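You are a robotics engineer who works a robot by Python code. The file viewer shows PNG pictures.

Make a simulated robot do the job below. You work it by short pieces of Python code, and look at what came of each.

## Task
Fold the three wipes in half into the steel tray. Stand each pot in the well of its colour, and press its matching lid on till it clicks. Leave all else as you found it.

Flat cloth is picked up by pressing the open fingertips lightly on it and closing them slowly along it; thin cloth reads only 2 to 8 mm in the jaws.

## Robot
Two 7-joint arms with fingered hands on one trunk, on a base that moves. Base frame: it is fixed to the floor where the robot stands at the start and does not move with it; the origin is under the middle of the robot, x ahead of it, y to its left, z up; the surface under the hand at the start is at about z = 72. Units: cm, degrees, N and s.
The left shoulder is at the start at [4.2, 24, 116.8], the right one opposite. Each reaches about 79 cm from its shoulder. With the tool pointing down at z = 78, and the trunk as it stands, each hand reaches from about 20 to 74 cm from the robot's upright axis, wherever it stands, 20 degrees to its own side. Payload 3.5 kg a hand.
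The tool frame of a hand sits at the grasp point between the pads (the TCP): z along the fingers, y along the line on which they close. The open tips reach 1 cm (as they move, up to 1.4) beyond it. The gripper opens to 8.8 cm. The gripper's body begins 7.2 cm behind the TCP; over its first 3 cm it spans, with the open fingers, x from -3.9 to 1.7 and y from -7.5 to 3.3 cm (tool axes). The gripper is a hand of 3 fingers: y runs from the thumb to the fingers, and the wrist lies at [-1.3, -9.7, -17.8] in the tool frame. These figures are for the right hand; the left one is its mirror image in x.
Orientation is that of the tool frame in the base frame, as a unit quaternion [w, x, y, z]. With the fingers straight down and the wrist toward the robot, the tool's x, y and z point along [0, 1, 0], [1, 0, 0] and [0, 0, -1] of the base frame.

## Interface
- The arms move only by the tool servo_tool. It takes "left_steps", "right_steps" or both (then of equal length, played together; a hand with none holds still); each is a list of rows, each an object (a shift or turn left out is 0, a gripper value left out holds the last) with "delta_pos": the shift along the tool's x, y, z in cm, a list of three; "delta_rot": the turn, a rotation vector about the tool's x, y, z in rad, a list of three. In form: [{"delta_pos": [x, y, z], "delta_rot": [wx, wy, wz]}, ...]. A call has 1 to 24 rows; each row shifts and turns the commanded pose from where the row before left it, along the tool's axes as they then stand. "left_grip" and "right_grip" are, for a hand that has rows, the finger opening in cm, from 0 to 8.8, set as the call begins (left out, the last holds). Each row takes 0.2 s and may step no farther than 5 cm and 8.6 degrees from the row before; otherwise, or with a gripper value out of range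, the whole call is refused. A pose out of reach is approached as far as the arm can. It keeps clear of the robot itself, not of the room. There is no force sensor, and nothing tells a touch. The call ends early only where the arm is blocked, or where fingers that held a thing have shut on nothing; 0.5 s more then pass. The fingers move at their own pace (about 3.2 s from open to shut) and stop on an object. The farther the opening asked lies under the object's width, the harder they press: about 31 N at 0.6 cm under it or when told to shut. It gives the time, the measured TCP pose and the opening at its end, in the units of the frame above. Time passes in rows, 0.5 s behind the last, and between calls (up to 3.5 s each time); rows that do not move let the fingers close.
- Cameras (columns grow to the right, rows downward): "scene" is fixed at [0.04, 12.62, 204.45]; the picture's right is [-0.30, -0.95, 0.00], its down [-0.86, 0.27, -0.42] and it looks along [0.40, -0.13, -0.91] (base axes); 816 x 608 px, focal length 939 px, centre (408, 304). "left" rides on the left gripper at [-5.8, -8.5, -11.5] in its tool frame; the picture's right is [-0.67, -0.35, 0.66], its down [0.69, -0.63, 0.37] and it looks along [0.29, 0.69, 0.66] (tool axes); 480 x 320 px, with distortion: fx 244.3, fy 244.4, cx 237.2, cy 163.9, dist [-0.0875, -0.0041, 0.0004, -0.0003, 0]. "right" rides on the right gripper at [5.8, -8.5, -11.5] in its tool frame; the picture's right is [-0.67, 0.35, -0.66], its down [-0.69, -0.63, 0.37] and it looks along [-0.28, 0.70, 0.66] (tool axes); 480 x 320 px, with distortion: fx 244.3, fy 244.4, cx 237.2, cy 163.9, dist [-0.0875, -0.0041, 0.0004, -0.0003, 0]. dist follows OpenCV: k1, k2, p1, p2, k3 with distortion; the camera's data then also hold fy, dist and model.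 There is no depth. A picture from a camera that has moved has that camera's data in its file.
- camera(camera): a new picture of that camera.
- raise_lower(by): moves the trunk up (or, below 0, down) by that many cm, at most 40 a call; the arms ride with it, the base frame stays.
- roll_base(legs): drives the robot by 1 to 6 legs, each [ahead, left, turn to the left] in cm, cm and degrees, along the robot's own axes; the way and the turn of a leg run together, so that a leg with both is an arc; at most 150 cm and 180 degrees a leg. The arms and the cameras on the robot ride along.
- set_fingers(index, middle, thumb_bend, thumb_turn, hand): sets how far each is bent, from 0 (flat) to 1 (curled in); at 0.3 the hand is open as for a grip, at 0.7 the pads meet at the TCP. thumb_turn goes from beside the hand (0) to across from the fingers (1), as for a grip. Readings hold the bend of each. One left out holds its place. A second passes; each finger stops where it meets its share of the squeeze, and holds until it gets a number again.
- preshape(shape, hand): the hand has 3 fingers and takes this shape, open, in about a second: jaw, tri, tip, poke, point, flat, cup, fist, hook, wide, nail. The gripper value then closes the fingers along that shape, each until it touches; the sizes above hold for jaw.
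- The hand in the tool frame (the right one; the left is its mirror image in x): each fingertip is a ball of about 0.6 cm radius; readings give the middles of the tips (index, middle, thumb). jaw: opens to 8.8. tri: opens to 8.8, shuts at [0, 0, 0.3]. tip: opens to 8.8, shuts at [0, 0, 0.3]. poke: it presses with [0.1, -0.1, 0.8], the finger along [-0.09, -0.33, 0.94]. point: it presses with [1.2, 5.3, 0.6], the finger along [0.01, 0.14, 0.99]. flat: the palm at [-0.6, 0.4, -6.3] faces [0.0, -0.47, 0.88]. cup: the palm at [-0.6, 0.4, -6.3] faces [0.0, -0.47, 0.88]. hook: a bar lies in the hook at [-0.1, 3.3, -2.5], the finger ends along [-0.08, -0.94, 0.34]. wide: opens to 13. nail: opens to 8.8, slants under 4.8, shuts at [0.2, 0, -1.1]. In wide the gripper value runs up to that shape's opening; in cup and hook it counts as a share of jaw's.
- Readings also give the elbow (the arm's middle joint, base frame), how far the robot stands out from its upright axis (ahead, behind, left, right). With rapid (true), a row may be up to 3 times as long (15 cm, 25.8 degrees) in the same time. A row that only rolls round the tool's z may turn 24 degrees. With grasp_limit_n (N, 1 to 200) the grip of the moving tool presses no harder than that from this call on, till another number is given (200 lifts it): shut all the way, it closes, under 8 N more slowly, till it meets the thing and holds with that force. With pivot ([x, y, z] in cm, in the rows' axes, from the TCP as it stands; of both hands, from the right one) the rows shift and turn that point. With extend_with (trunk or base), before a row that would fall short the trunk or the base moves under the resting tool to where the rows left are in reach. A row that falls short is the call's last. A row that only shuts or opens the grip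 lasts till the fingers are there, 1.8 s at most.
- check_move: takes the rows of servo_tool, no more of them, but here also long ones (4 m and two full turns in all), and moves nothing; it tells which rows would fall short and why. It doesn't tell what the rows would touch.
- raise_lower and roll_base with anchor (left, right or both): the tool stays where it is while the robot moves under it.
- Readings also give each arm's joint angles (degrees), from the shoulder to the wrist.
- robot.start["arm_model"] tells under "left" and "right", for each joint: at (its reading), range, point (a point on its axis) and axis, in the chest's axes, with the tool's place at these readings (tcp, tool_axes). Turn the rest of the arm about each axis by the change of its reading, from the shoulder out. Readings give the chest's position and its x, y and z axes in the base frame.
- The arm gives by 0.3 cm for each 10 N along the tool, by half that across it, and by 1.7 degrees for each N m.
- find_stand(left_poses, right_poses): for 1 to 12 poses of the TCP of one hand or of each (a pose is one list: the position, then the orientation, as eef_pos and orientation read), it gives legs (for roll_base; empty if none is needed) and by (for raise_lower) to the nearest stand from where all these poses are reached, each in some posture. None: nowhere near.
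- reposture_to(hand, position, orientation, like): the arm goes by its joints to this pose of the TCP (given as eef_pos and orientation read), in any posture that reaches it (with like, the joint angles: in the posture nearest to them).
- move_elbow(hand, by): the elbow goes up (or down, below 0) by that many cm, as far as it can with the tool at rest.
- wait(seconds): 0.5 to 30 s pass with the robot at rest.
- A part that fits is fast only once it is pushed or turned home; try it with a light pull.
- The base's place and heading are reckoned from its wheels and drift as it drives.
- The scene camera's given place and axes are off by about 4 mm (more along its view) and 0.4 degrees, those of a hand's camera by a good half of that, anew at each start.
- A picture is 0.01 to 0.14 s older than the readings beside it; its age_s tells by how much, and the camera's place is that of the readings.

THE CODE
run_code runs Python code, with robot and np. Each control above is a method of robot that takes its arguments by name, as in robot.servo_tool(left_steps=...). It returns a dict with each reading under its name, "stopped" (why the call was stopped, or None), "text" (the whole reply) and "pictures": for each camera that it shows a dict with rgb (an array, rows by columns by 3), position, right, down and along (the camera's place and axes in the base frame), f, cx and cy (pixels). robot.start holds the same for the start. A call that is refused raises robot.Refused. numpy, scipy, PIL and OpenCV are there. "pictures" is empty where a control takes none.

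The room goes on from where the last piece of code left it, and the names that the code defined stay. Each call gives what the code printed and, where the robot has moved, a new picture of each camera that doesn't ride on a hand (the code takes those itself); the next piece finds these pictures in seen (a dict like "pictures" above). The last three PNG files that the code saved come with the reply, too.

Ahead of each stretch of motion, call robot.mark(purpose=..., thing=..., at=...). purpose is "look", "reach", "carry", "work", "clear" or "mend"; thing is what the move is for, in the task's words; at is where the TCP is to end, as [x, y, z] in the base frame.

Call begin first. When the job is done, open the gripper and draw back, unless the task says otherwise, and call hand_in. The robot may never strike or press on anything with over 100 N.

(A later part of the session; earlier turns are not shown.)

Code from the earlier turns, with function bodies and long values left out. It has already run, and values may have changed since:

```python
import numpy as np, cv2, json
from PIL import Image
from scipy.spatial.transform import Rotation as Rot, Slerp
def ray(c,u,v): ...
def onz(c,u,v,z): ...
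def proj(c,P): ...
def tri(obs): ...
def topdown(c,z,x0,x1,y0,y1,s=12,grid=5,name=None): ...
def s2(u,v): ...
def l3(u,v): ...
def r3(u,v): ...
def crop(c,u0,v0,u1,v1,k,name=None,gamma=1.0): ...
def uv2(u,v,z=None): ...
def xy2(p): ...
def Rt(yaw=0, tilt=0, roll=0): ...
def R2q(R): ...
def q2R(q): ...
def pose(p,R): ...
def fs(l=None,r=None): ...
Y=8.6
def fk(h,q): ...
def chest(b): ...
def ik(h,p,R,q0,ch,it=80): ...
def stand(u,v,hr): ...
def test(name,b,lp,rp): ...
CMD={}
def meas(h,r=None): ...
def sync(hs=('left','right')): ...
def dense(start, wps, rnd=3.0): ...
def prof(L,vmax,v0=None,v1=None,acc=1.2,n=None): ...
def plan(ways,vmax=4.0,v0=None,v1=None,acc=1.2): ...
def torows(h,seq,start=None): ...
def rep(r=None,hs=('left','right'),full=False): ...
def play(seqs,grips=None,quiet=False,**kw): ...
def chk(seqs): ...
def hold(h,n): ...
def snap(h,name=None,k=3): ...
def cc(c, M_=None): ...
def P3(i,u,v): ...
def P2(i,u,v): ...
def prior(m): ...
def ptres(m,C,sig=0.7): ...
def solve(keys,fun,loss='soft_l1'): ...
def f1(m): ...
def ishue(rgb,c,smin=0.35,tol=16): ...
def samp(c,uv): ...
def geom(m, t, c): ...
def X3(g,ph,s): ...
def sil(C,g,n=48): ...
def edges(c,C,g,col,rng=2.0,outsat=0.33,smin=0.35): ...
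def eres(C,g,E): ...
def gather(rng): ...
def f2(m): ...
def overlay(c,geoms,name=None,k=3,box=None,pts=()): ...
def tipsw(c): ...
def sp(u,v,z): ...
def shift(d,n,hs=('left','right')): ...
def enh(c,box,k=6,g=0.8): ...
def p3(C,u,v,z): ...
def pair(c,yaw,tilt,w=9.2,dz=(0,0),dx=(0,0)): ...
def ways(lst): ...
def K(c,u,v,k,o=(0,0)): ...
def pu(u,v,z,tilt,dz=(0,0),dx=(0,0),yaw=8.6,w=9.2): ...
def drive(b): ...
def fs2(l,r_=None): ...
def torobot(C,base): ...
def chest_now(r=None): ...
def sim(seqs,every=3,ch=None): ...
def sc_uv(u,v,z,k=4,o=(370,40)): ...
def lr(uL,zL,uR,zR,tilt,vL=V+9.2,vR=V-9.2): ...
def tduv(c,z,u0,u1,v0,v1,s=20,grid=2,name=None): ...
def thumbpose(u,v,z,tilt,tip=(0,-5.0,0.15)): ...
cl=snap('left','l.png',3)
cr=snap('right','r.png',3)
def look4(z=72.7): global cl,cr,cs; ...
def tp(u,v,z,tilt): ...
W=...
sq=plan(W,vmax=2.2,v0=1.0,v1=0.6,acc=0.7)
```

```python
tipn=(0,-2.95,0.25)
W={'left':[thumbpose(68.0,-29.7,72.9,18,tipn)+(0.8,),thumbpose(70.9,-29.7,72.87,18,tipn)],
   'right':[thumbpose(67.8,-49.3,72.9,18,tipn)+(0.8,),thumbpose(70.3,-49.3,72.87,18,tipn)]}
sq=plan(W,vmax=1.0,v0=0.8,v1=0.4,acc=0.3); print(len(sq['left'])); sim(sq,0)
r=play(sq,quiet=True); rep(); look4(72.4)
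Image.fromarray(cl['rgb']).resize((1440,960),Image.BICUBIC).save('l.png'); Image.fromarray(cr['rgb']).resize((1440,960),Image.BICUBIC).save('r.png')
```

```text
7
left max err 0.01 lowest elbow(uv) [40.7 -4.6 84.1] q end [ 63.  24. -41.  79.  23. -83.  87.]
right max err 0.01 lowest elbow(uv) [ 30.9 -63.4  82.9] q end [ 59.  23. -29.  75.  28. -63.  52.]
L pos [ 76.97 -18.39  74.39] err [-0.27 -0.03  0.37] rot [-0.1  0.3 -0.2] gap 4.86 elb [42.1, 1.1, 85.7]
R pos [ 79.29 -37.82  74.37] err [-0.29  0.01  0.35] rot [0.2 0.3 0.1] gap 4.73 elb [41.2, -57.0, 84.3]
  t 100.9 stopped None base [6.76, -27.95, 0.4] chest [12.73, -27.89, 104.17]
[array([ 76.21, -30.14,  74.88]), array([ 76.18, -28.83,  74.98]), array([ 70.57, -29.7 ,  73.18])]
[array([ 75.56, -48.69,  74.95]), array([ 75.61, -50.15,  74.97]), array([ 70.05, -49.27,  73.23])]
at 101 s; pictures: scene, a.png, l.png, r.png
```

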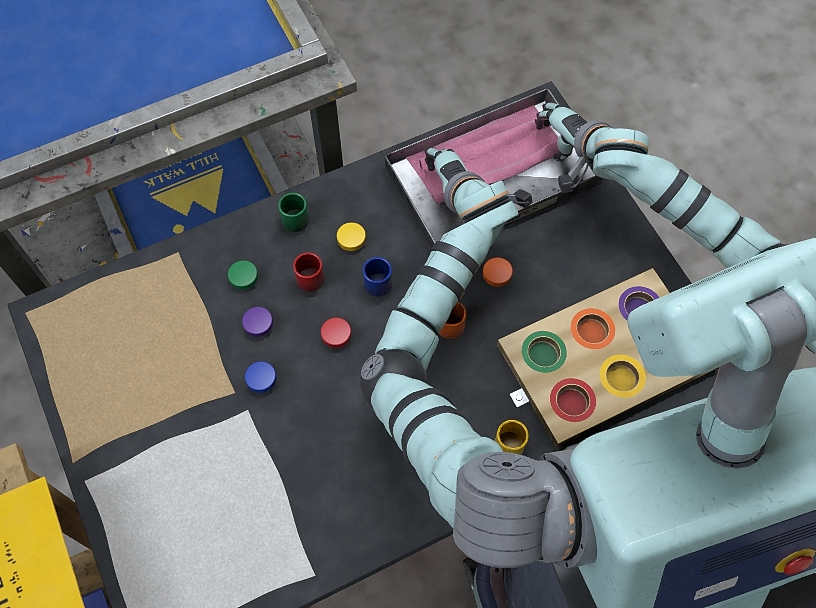

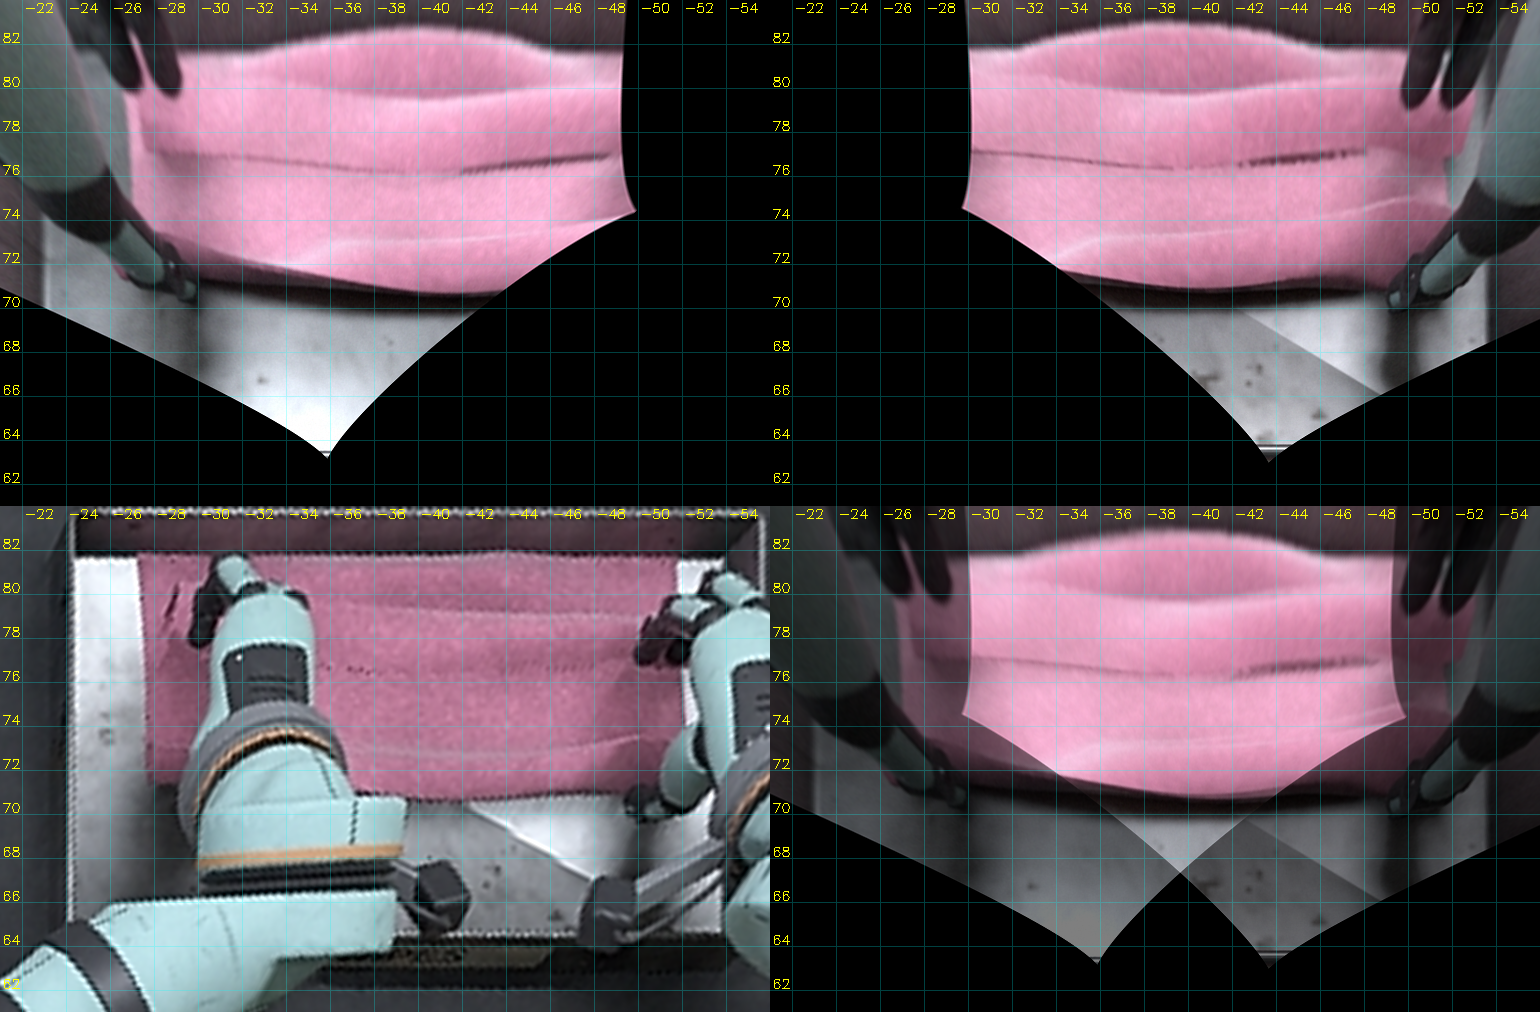

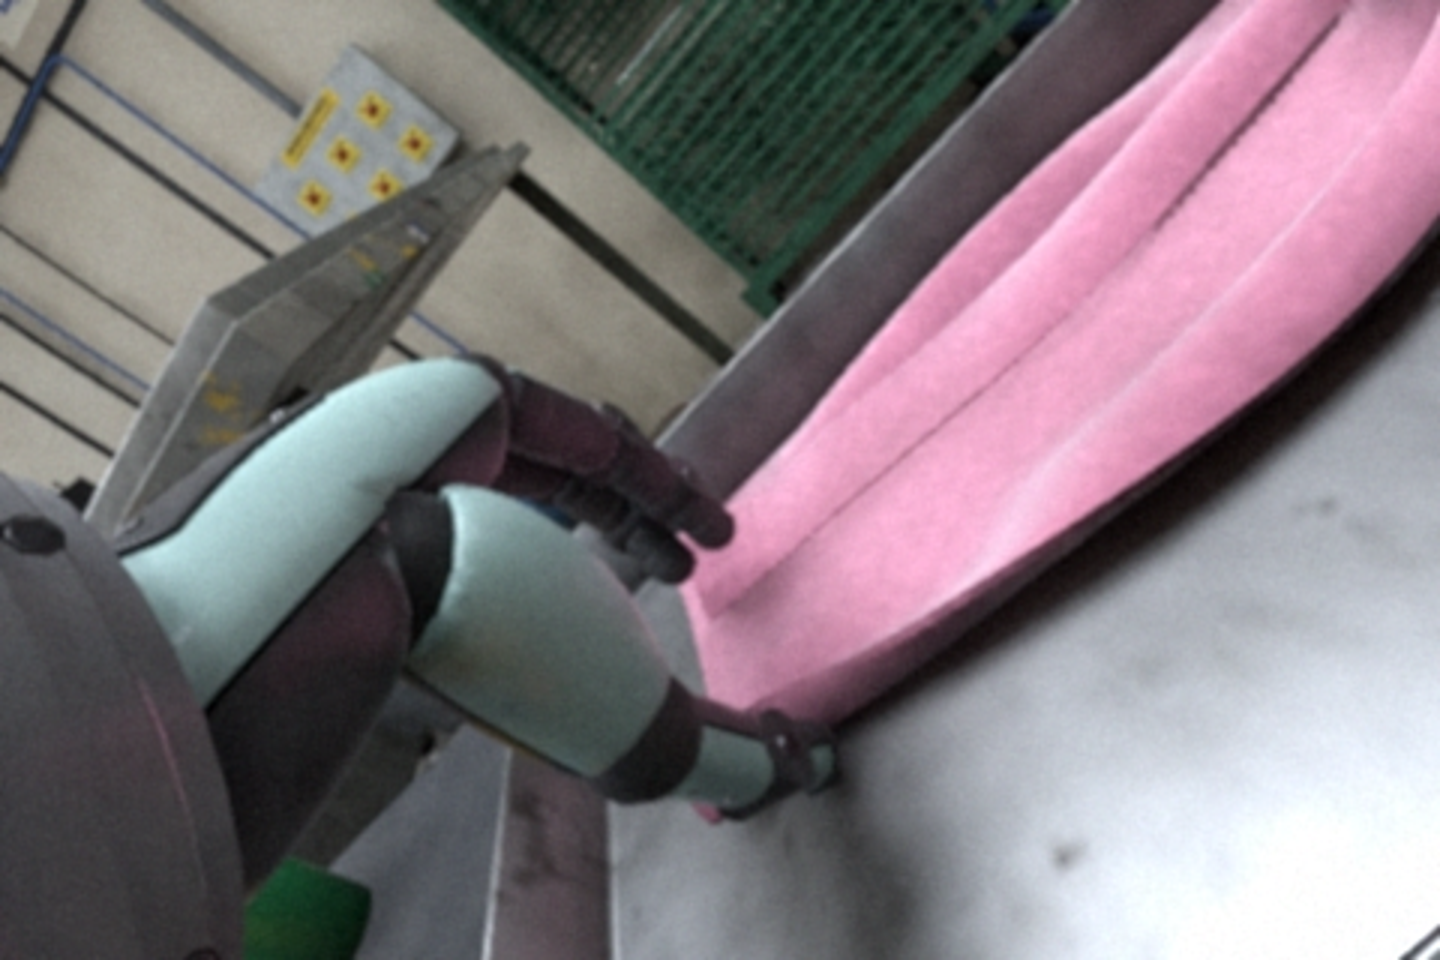

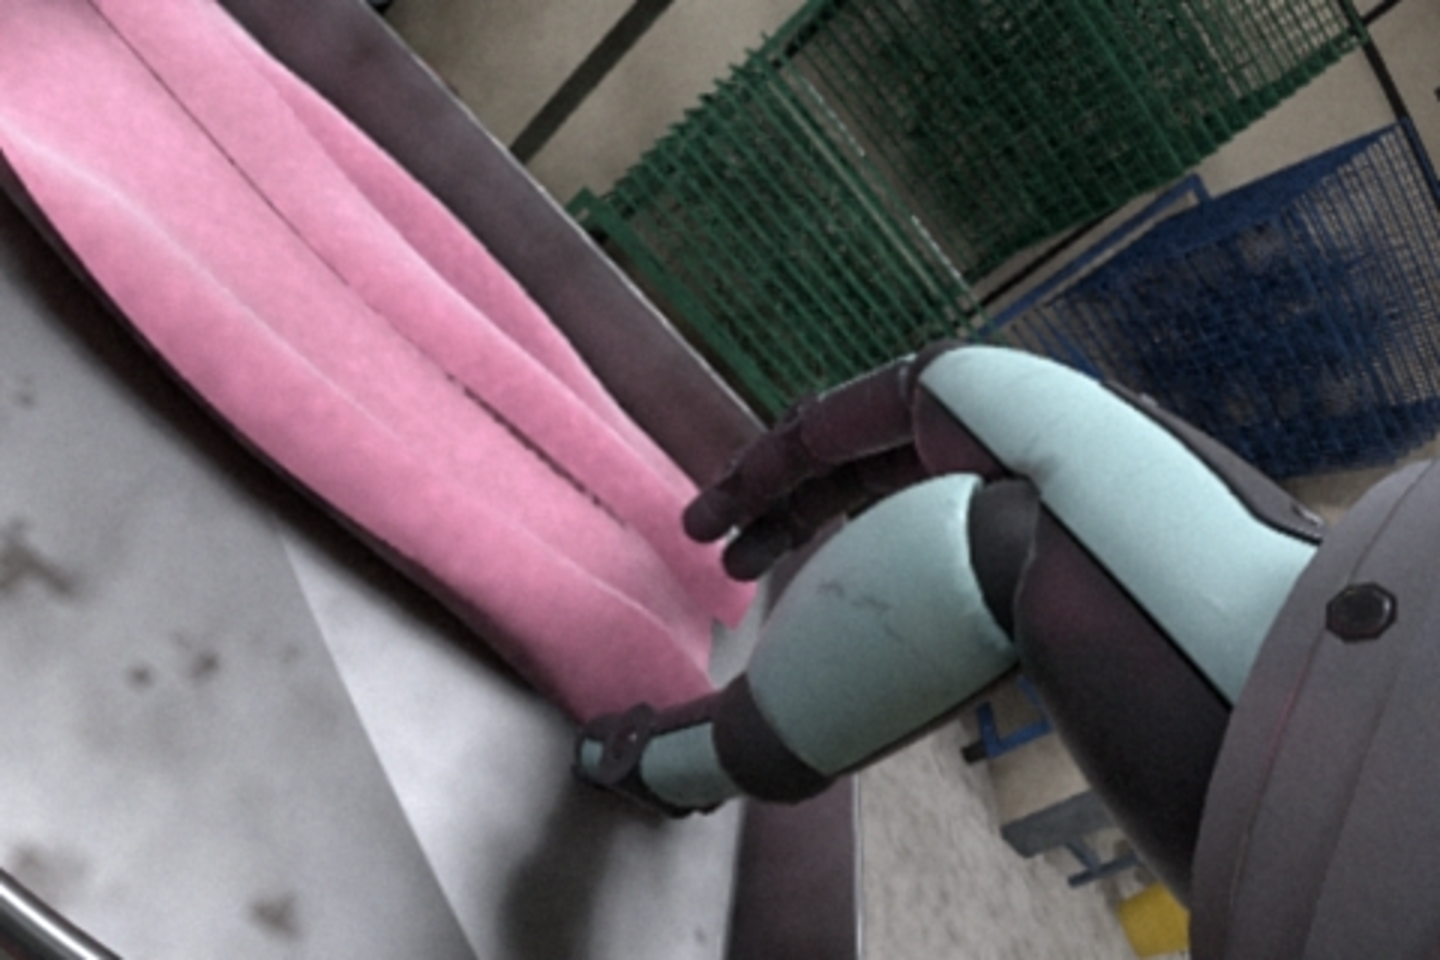

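```python
def lerp(a,b,t): return (a[0]+(b[0]-a[0])*t, a[1]@Rot.from_rotvec(t*Rot.from_matrix(a[1].T@b[1]).as_rotvec()).as_matrix())
sq={}
for h,(u,v) in (('left',(72.0,-29.7)),('right',(71.6,-49.3))):
    a=(CMD[h][0]+[0,0,0.45],CMD[h][1]); b=tp(u,v,73.65,6)
    sq[h]=[lerp(a,b,min(1,(i+0.5)/5)) for i in range(11)]
r=play(sq,{'left':0.0,'right':0.0},quiet=True); rep(full=True); look4(72.4)
Image.fromarray(cl['rgb']).resize((1440,960),Image.BICUBIC).save('l.png'); Image.fromarray(cr['rgb']).resize((1440,960),Image.BICUBIC).save('r.png')
```

```text
L pos [ 75.57 -18.56  73.68] err [-0.06  0.04  0.03] rot [-0.  -0.1 -0.2] gap 0.0 elb [42.6, 0.1, 86.1] q [64.4, 22.1, -36.3, 77.5, 37.8, -92.3, 82.1] tips [[-0.59, 0.21, 0.17], [0.9, 0.05, 0.29], [-0.1, -0.83, 0.27]] bend [0.7, 0.71, 0.71, 1.0]
R pos [ 78.06 -38.04  73.79] err [-0.11 -0.    0.14] rot [-0.2  0.1  0.1] gap 0.0 elb [42.5, -55.9, 85.7] q [62.8, 21.7, -26.1, 72.5, 41.0, -78.4, 50.5] tips [[0.44, 0.49, 0.43], [-0.93, 0.34, 0.42], [0.04, -0.68, 0.47]] bend [0.67, 0.71, 0.7, 1.0]
  t 104.4 stopped None base [6.76, -27.95, 0.4] chest [13.03, -27.89, 104.13]
[array([ 72.17, -30.24,  73.53]), array([ 72.03, -28.75,  73.4 ]), array([ 71.15, -29.75,  73.32])]
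[array([ 72.03, -48.85,  73.41]), array([ 71.88, -50.22,  73.41]), array([ 70.87, -49.25,  73.25])]
at 105 s; pictures: scene, a.png, l.png, r.png
```

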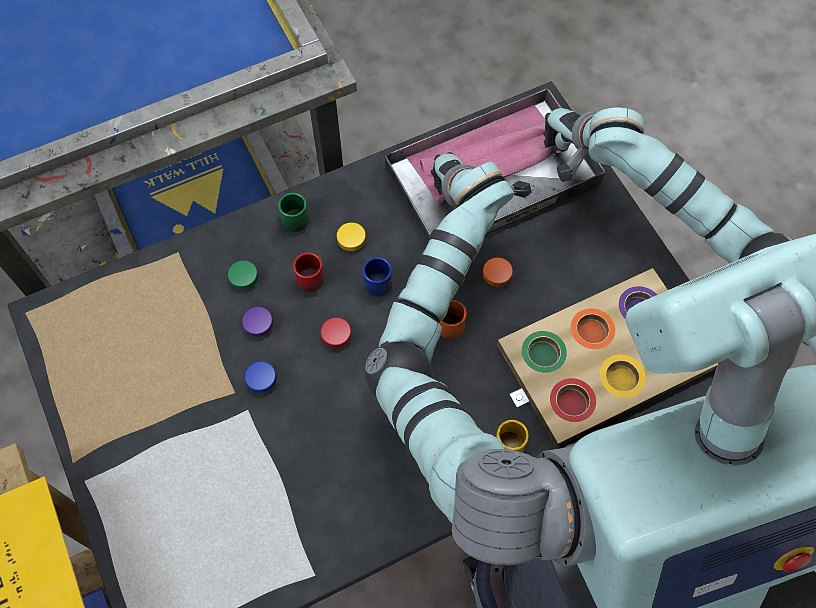

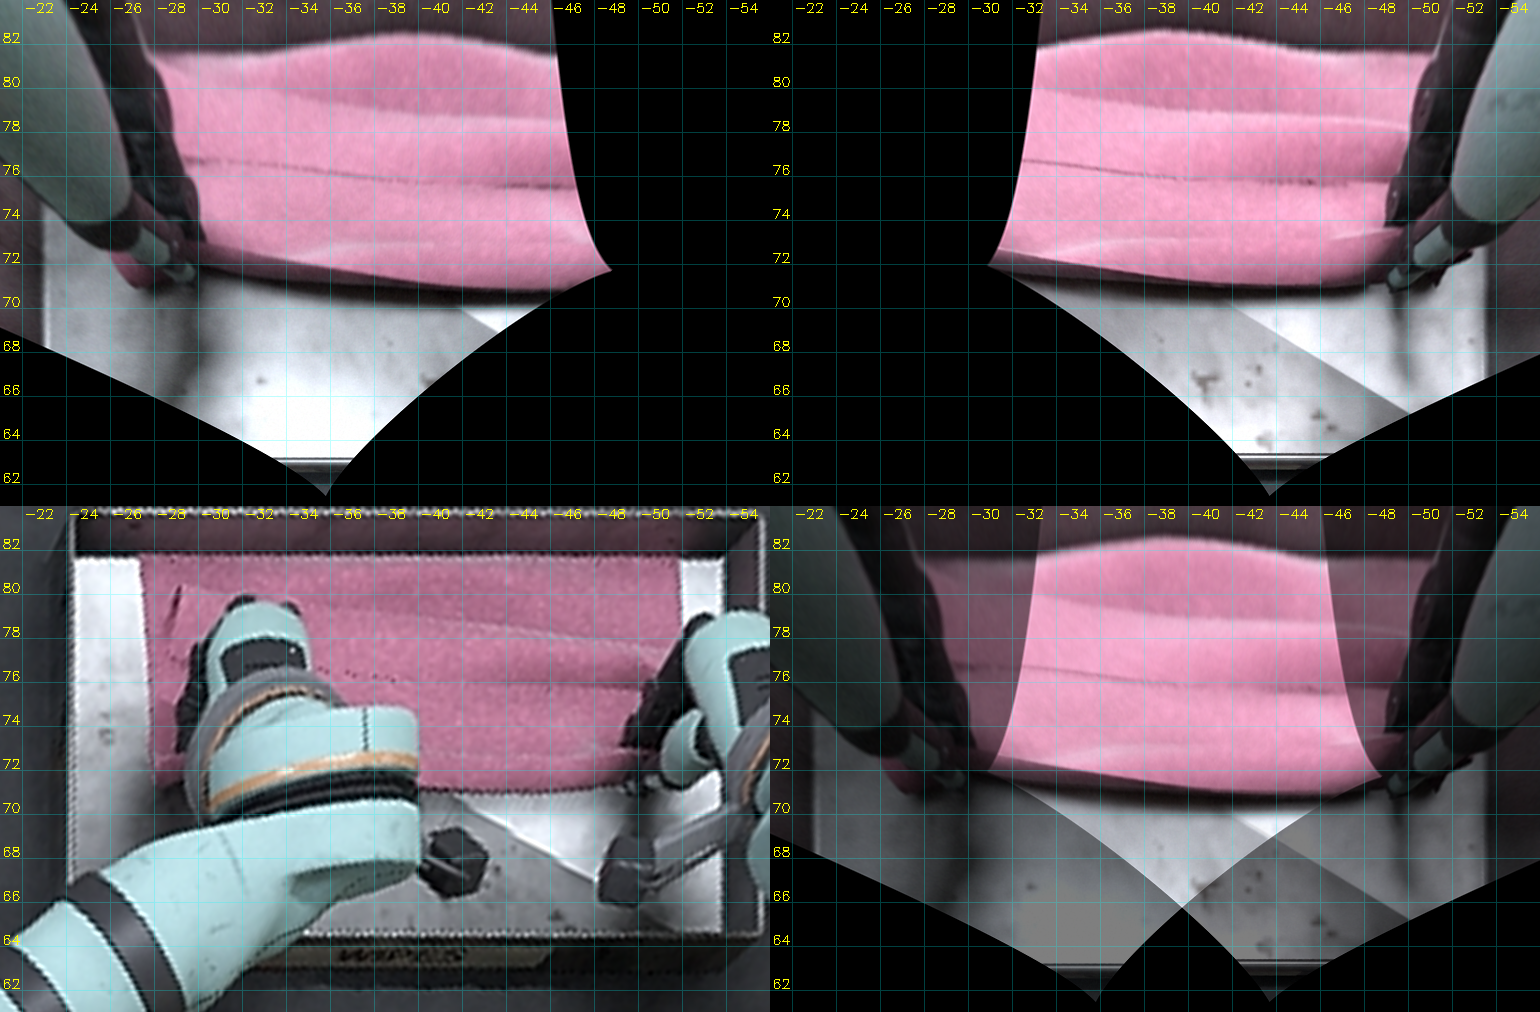

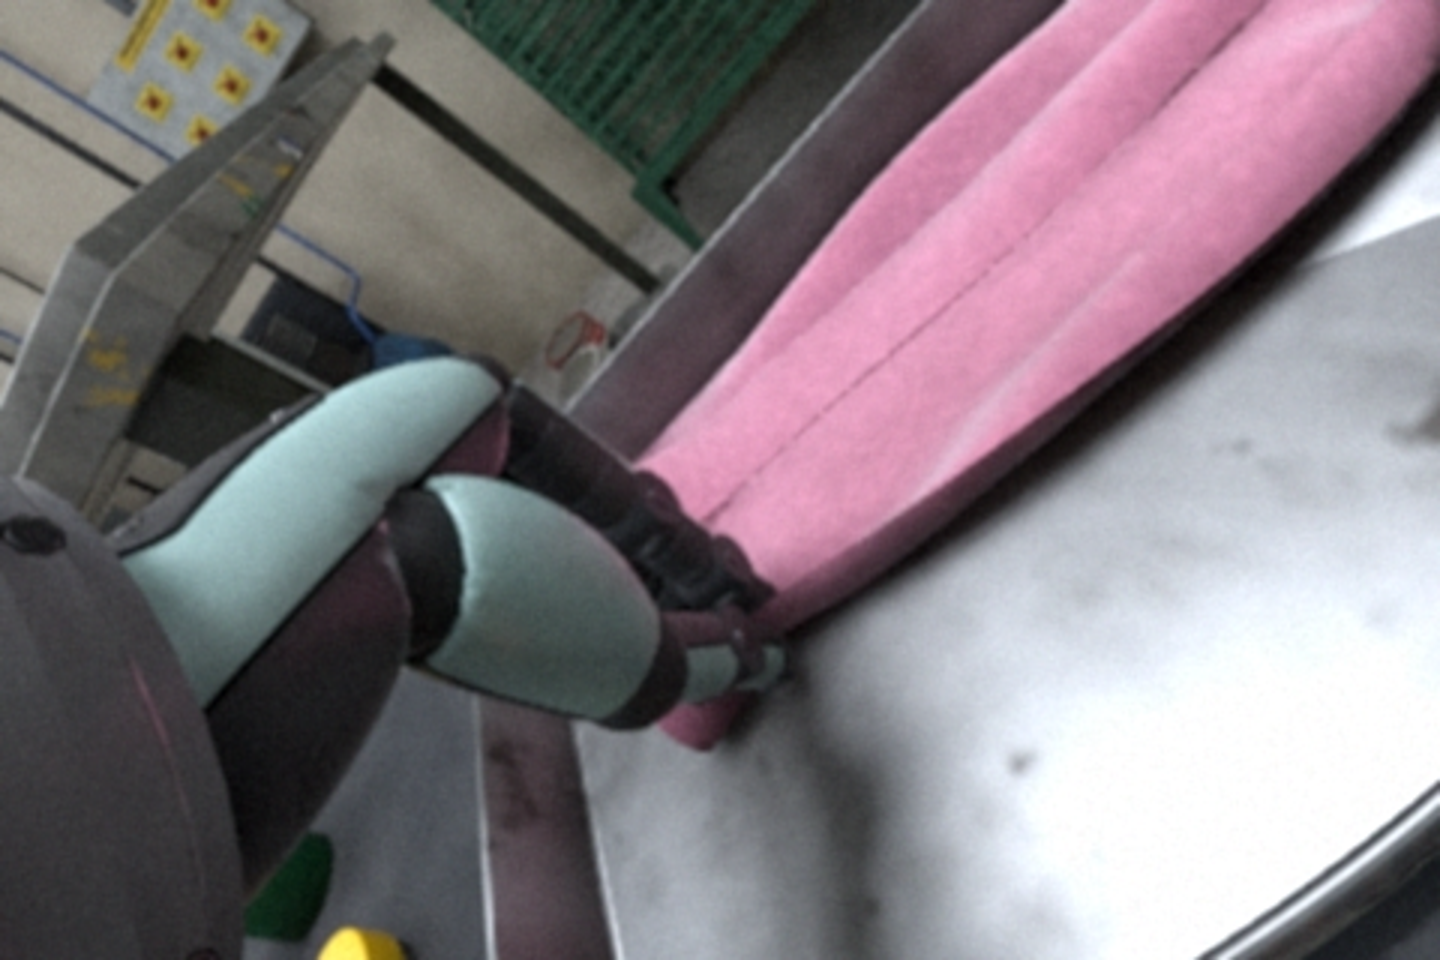

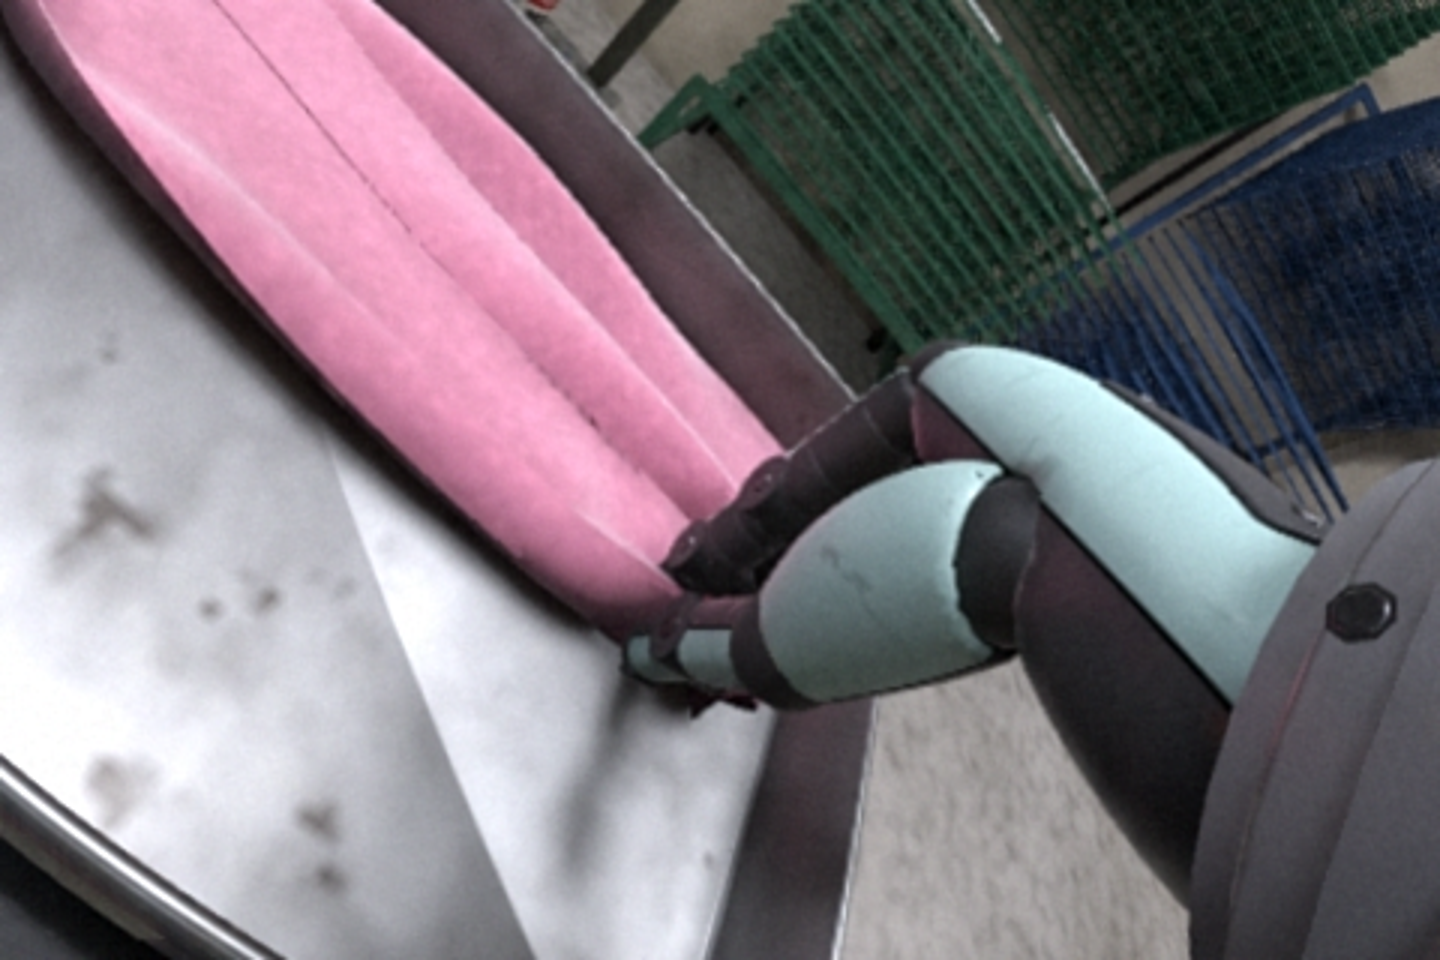

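```python
W={'left':[tp(72.2,-29.7,76.5,6),tp(74,-29.5,82,8),tp(77,-29.3,87.5,12)],'right':[tp(71.8,-49.3,76.5,6),tp(74,-49.1,82,8),tp(77,-48.9,87.5,12)]}
sq=plan(W,vmax=1.8,v0=0.5,v1=0.7,acc=0.4); print(len(sq['left'])); sim(sq,0)
r=play(sq,quiet=True); rep(full=True)
cl=snap('left','l.png',3); cr=snap('right','r.png',3); cs=snap('scene'); crop(cs,370,20,690,260,5,'s.png',0.7);
```

```text
12
left max err 0.01 lowest elbow(uv) [42.5 -6.6 86.3] q end [ 78.  24. -30.  74.  44. -98.  78.]
right max err 0.01 lowest elbow(uv) [ 34.1 -61.6  85.8] q end [ 79.  22. -22.  64.  46. -82.  48.]
L pos [ 80.53 -17.36  87.44] err [ 0.01  0.1  -0.06] rot [ 0.3  0.1 -0.2] gap 0.0 elb [46.4, -0.7, 92.7] q [77.7, 24.3, -30.0, 74.9, 44.3, -99.5, 77.8] tips [[-0.59, 0.21, 0.17], [0.9, 0.05, 0.29], [-0.1, -0.83, 0.27]] bend [0.7, 0.71, 0.71, 1.0]
R pos [ 83.38 -36.77  87.41] err [-0.07  0.07 -0.09] rot [-0.3  0.1  0.2] gap 0.0 elb [46.9, -53.5, 92.9] q [78.3, 21.6, -21.4, 65.9, 45.6, -83.8, 48.6] tips [[0.44, 0.49, 0.43], [-0.93, 0.34, 0.42], [0.04, -0.68, 0.47]] bend [0.67, 0.71, 0.7, 1.0]
  t 107.3 stopped None base [6.76, -27.95, 0.4] chest [13.18, -27.88, 104.1]
at 108 s; pictures: scene, l.png, r.png, s.png
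```

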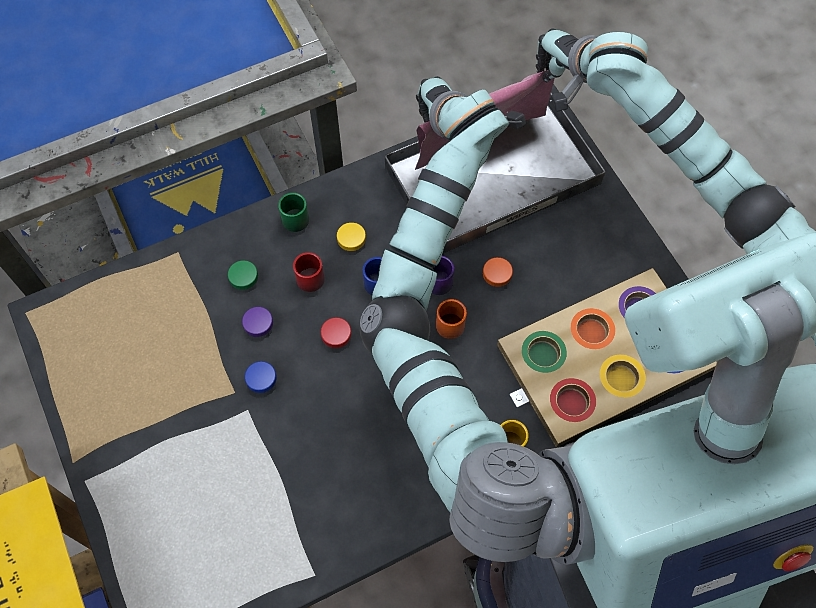

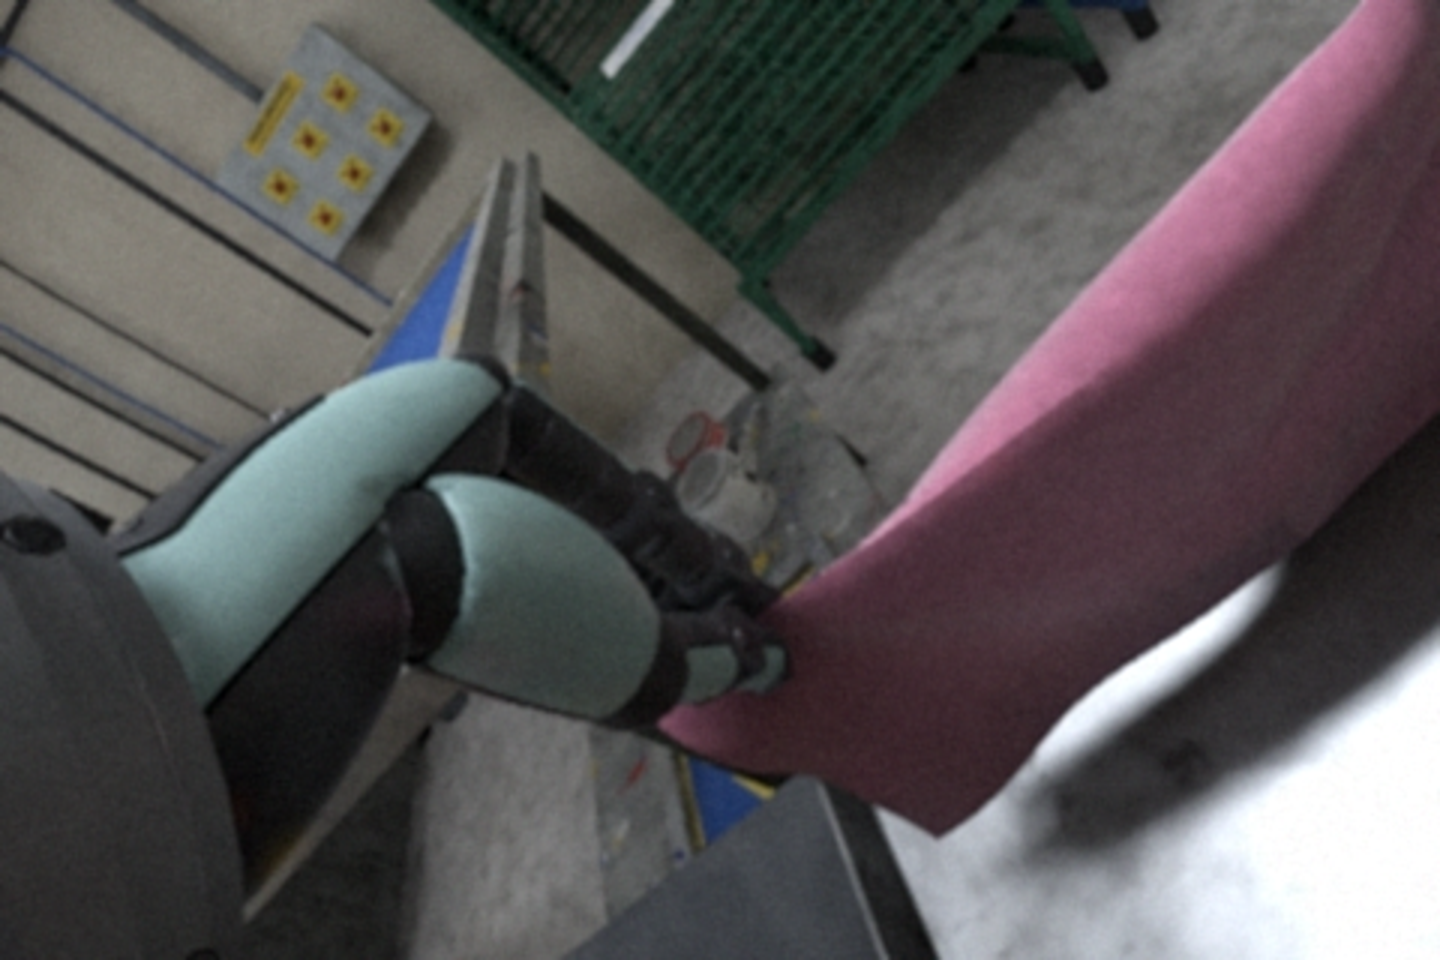

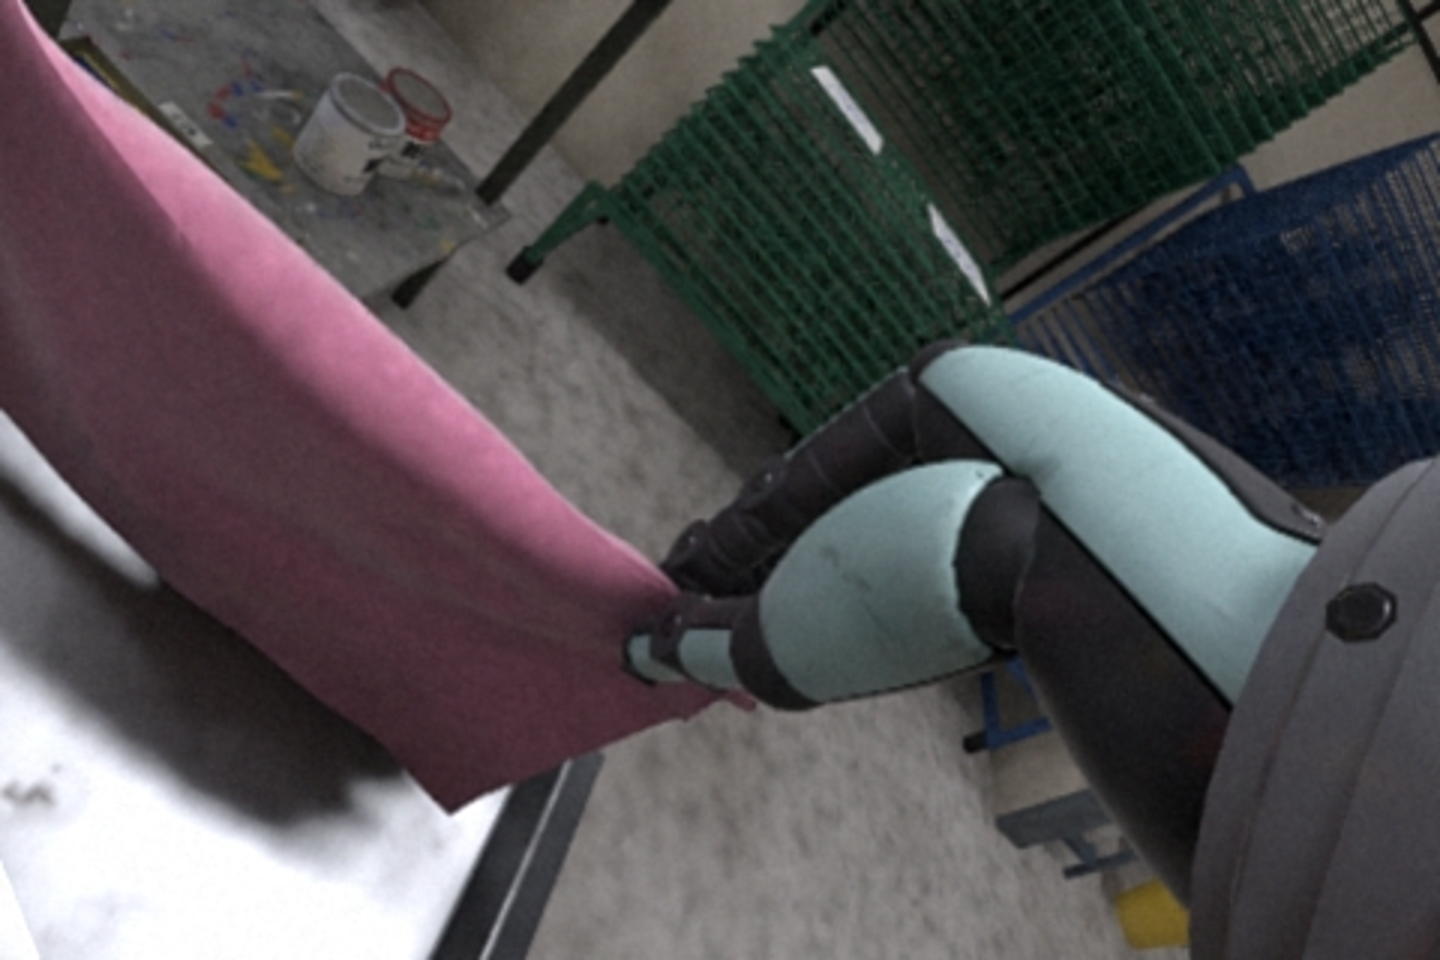

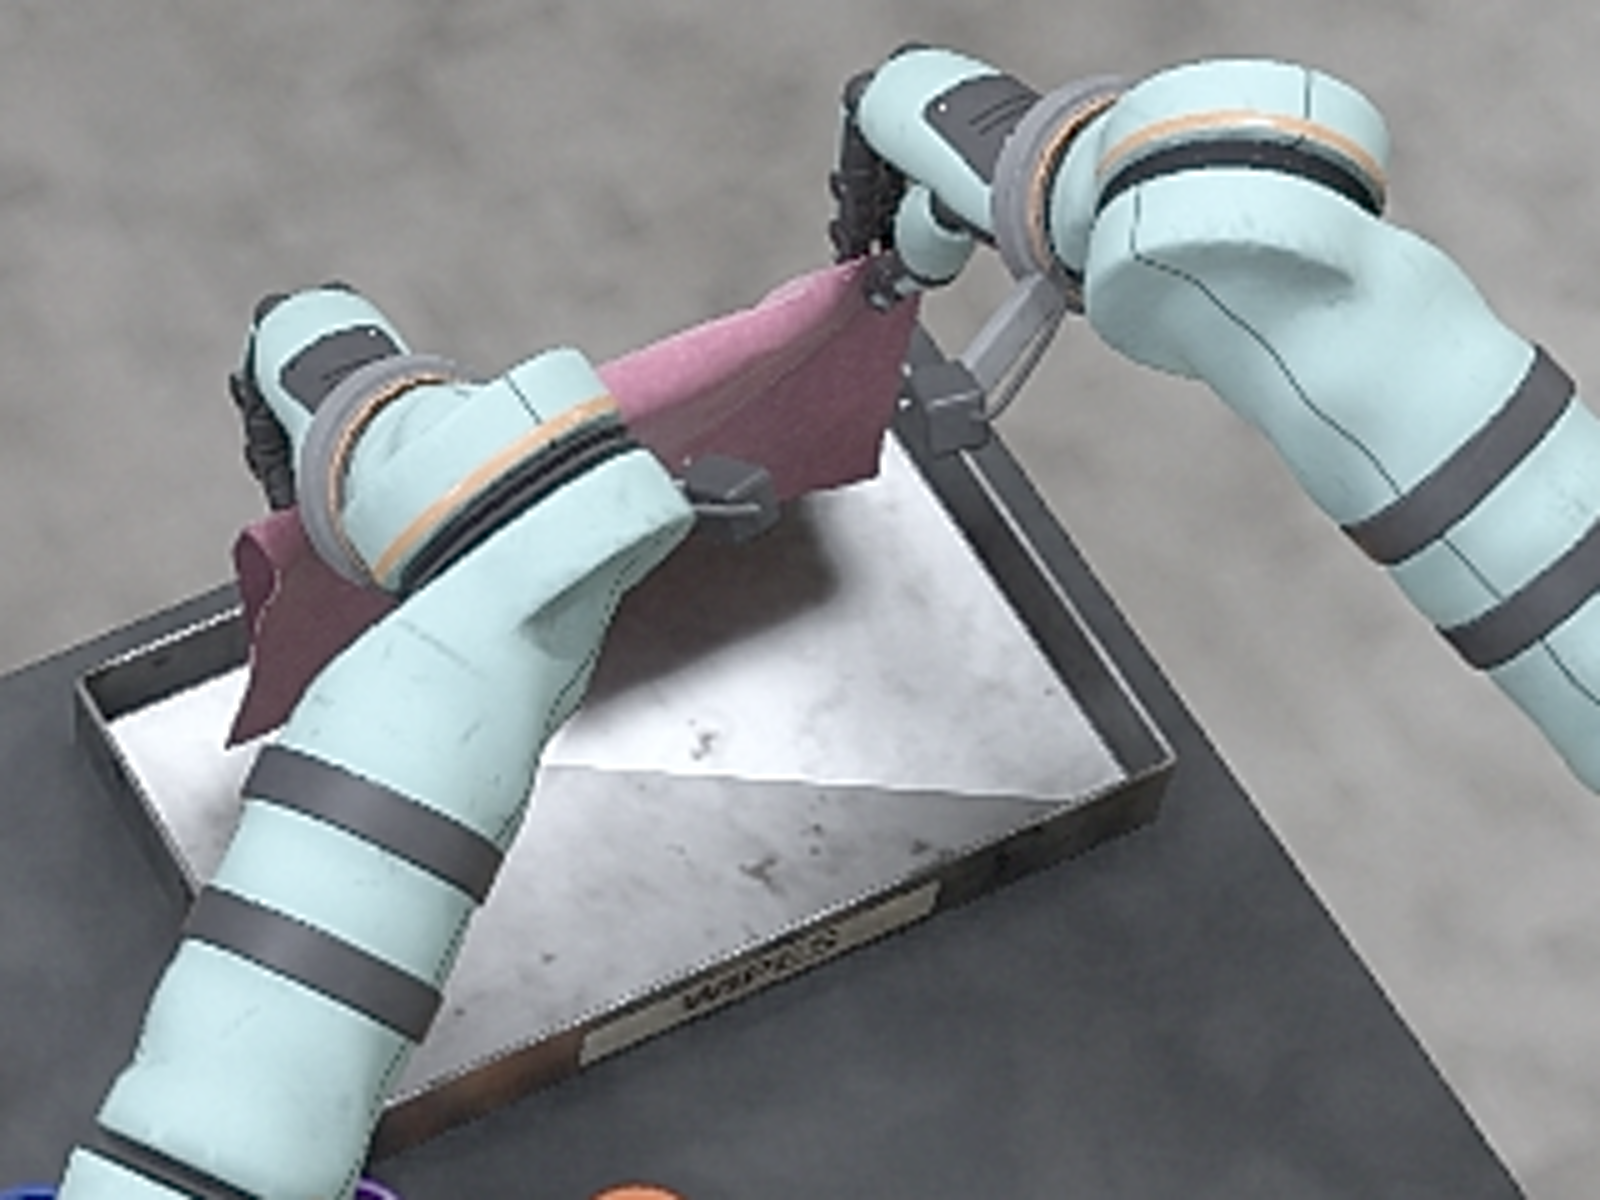

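```python
for n,o in {'BL':[K(cs,226,747,5,(370,20)),K(cl,940,837,3)],'BR':[K(cs,878,478,5,(370,20)),K(cr,450,813,3)],'mid':[K(cl,1290,550,3),K(cr,235,630,3)]}.items():
    p,e=tri(o); print(n,xy2(p).round(2),e)
a=crop(cl,280,90,480,300,5,None,0.5); b=crop(cr,0,90,200,300,5,None,0.5)
Image.fromarray(np.hstack([a,b])).save('a.png'); crop(cs,400,100,460,180,14,'s.png',0.55);
```

```text
BL [ 76.81 -26.5   75.97] [0.13, 0.13]
BR [ 75.84 -49.89  77.65] [0.06, 0.06]
mid [ 84.26 -41.94  62.18] [0.09, 0.09]
at 108 s; pictures: a.png, s.png
```

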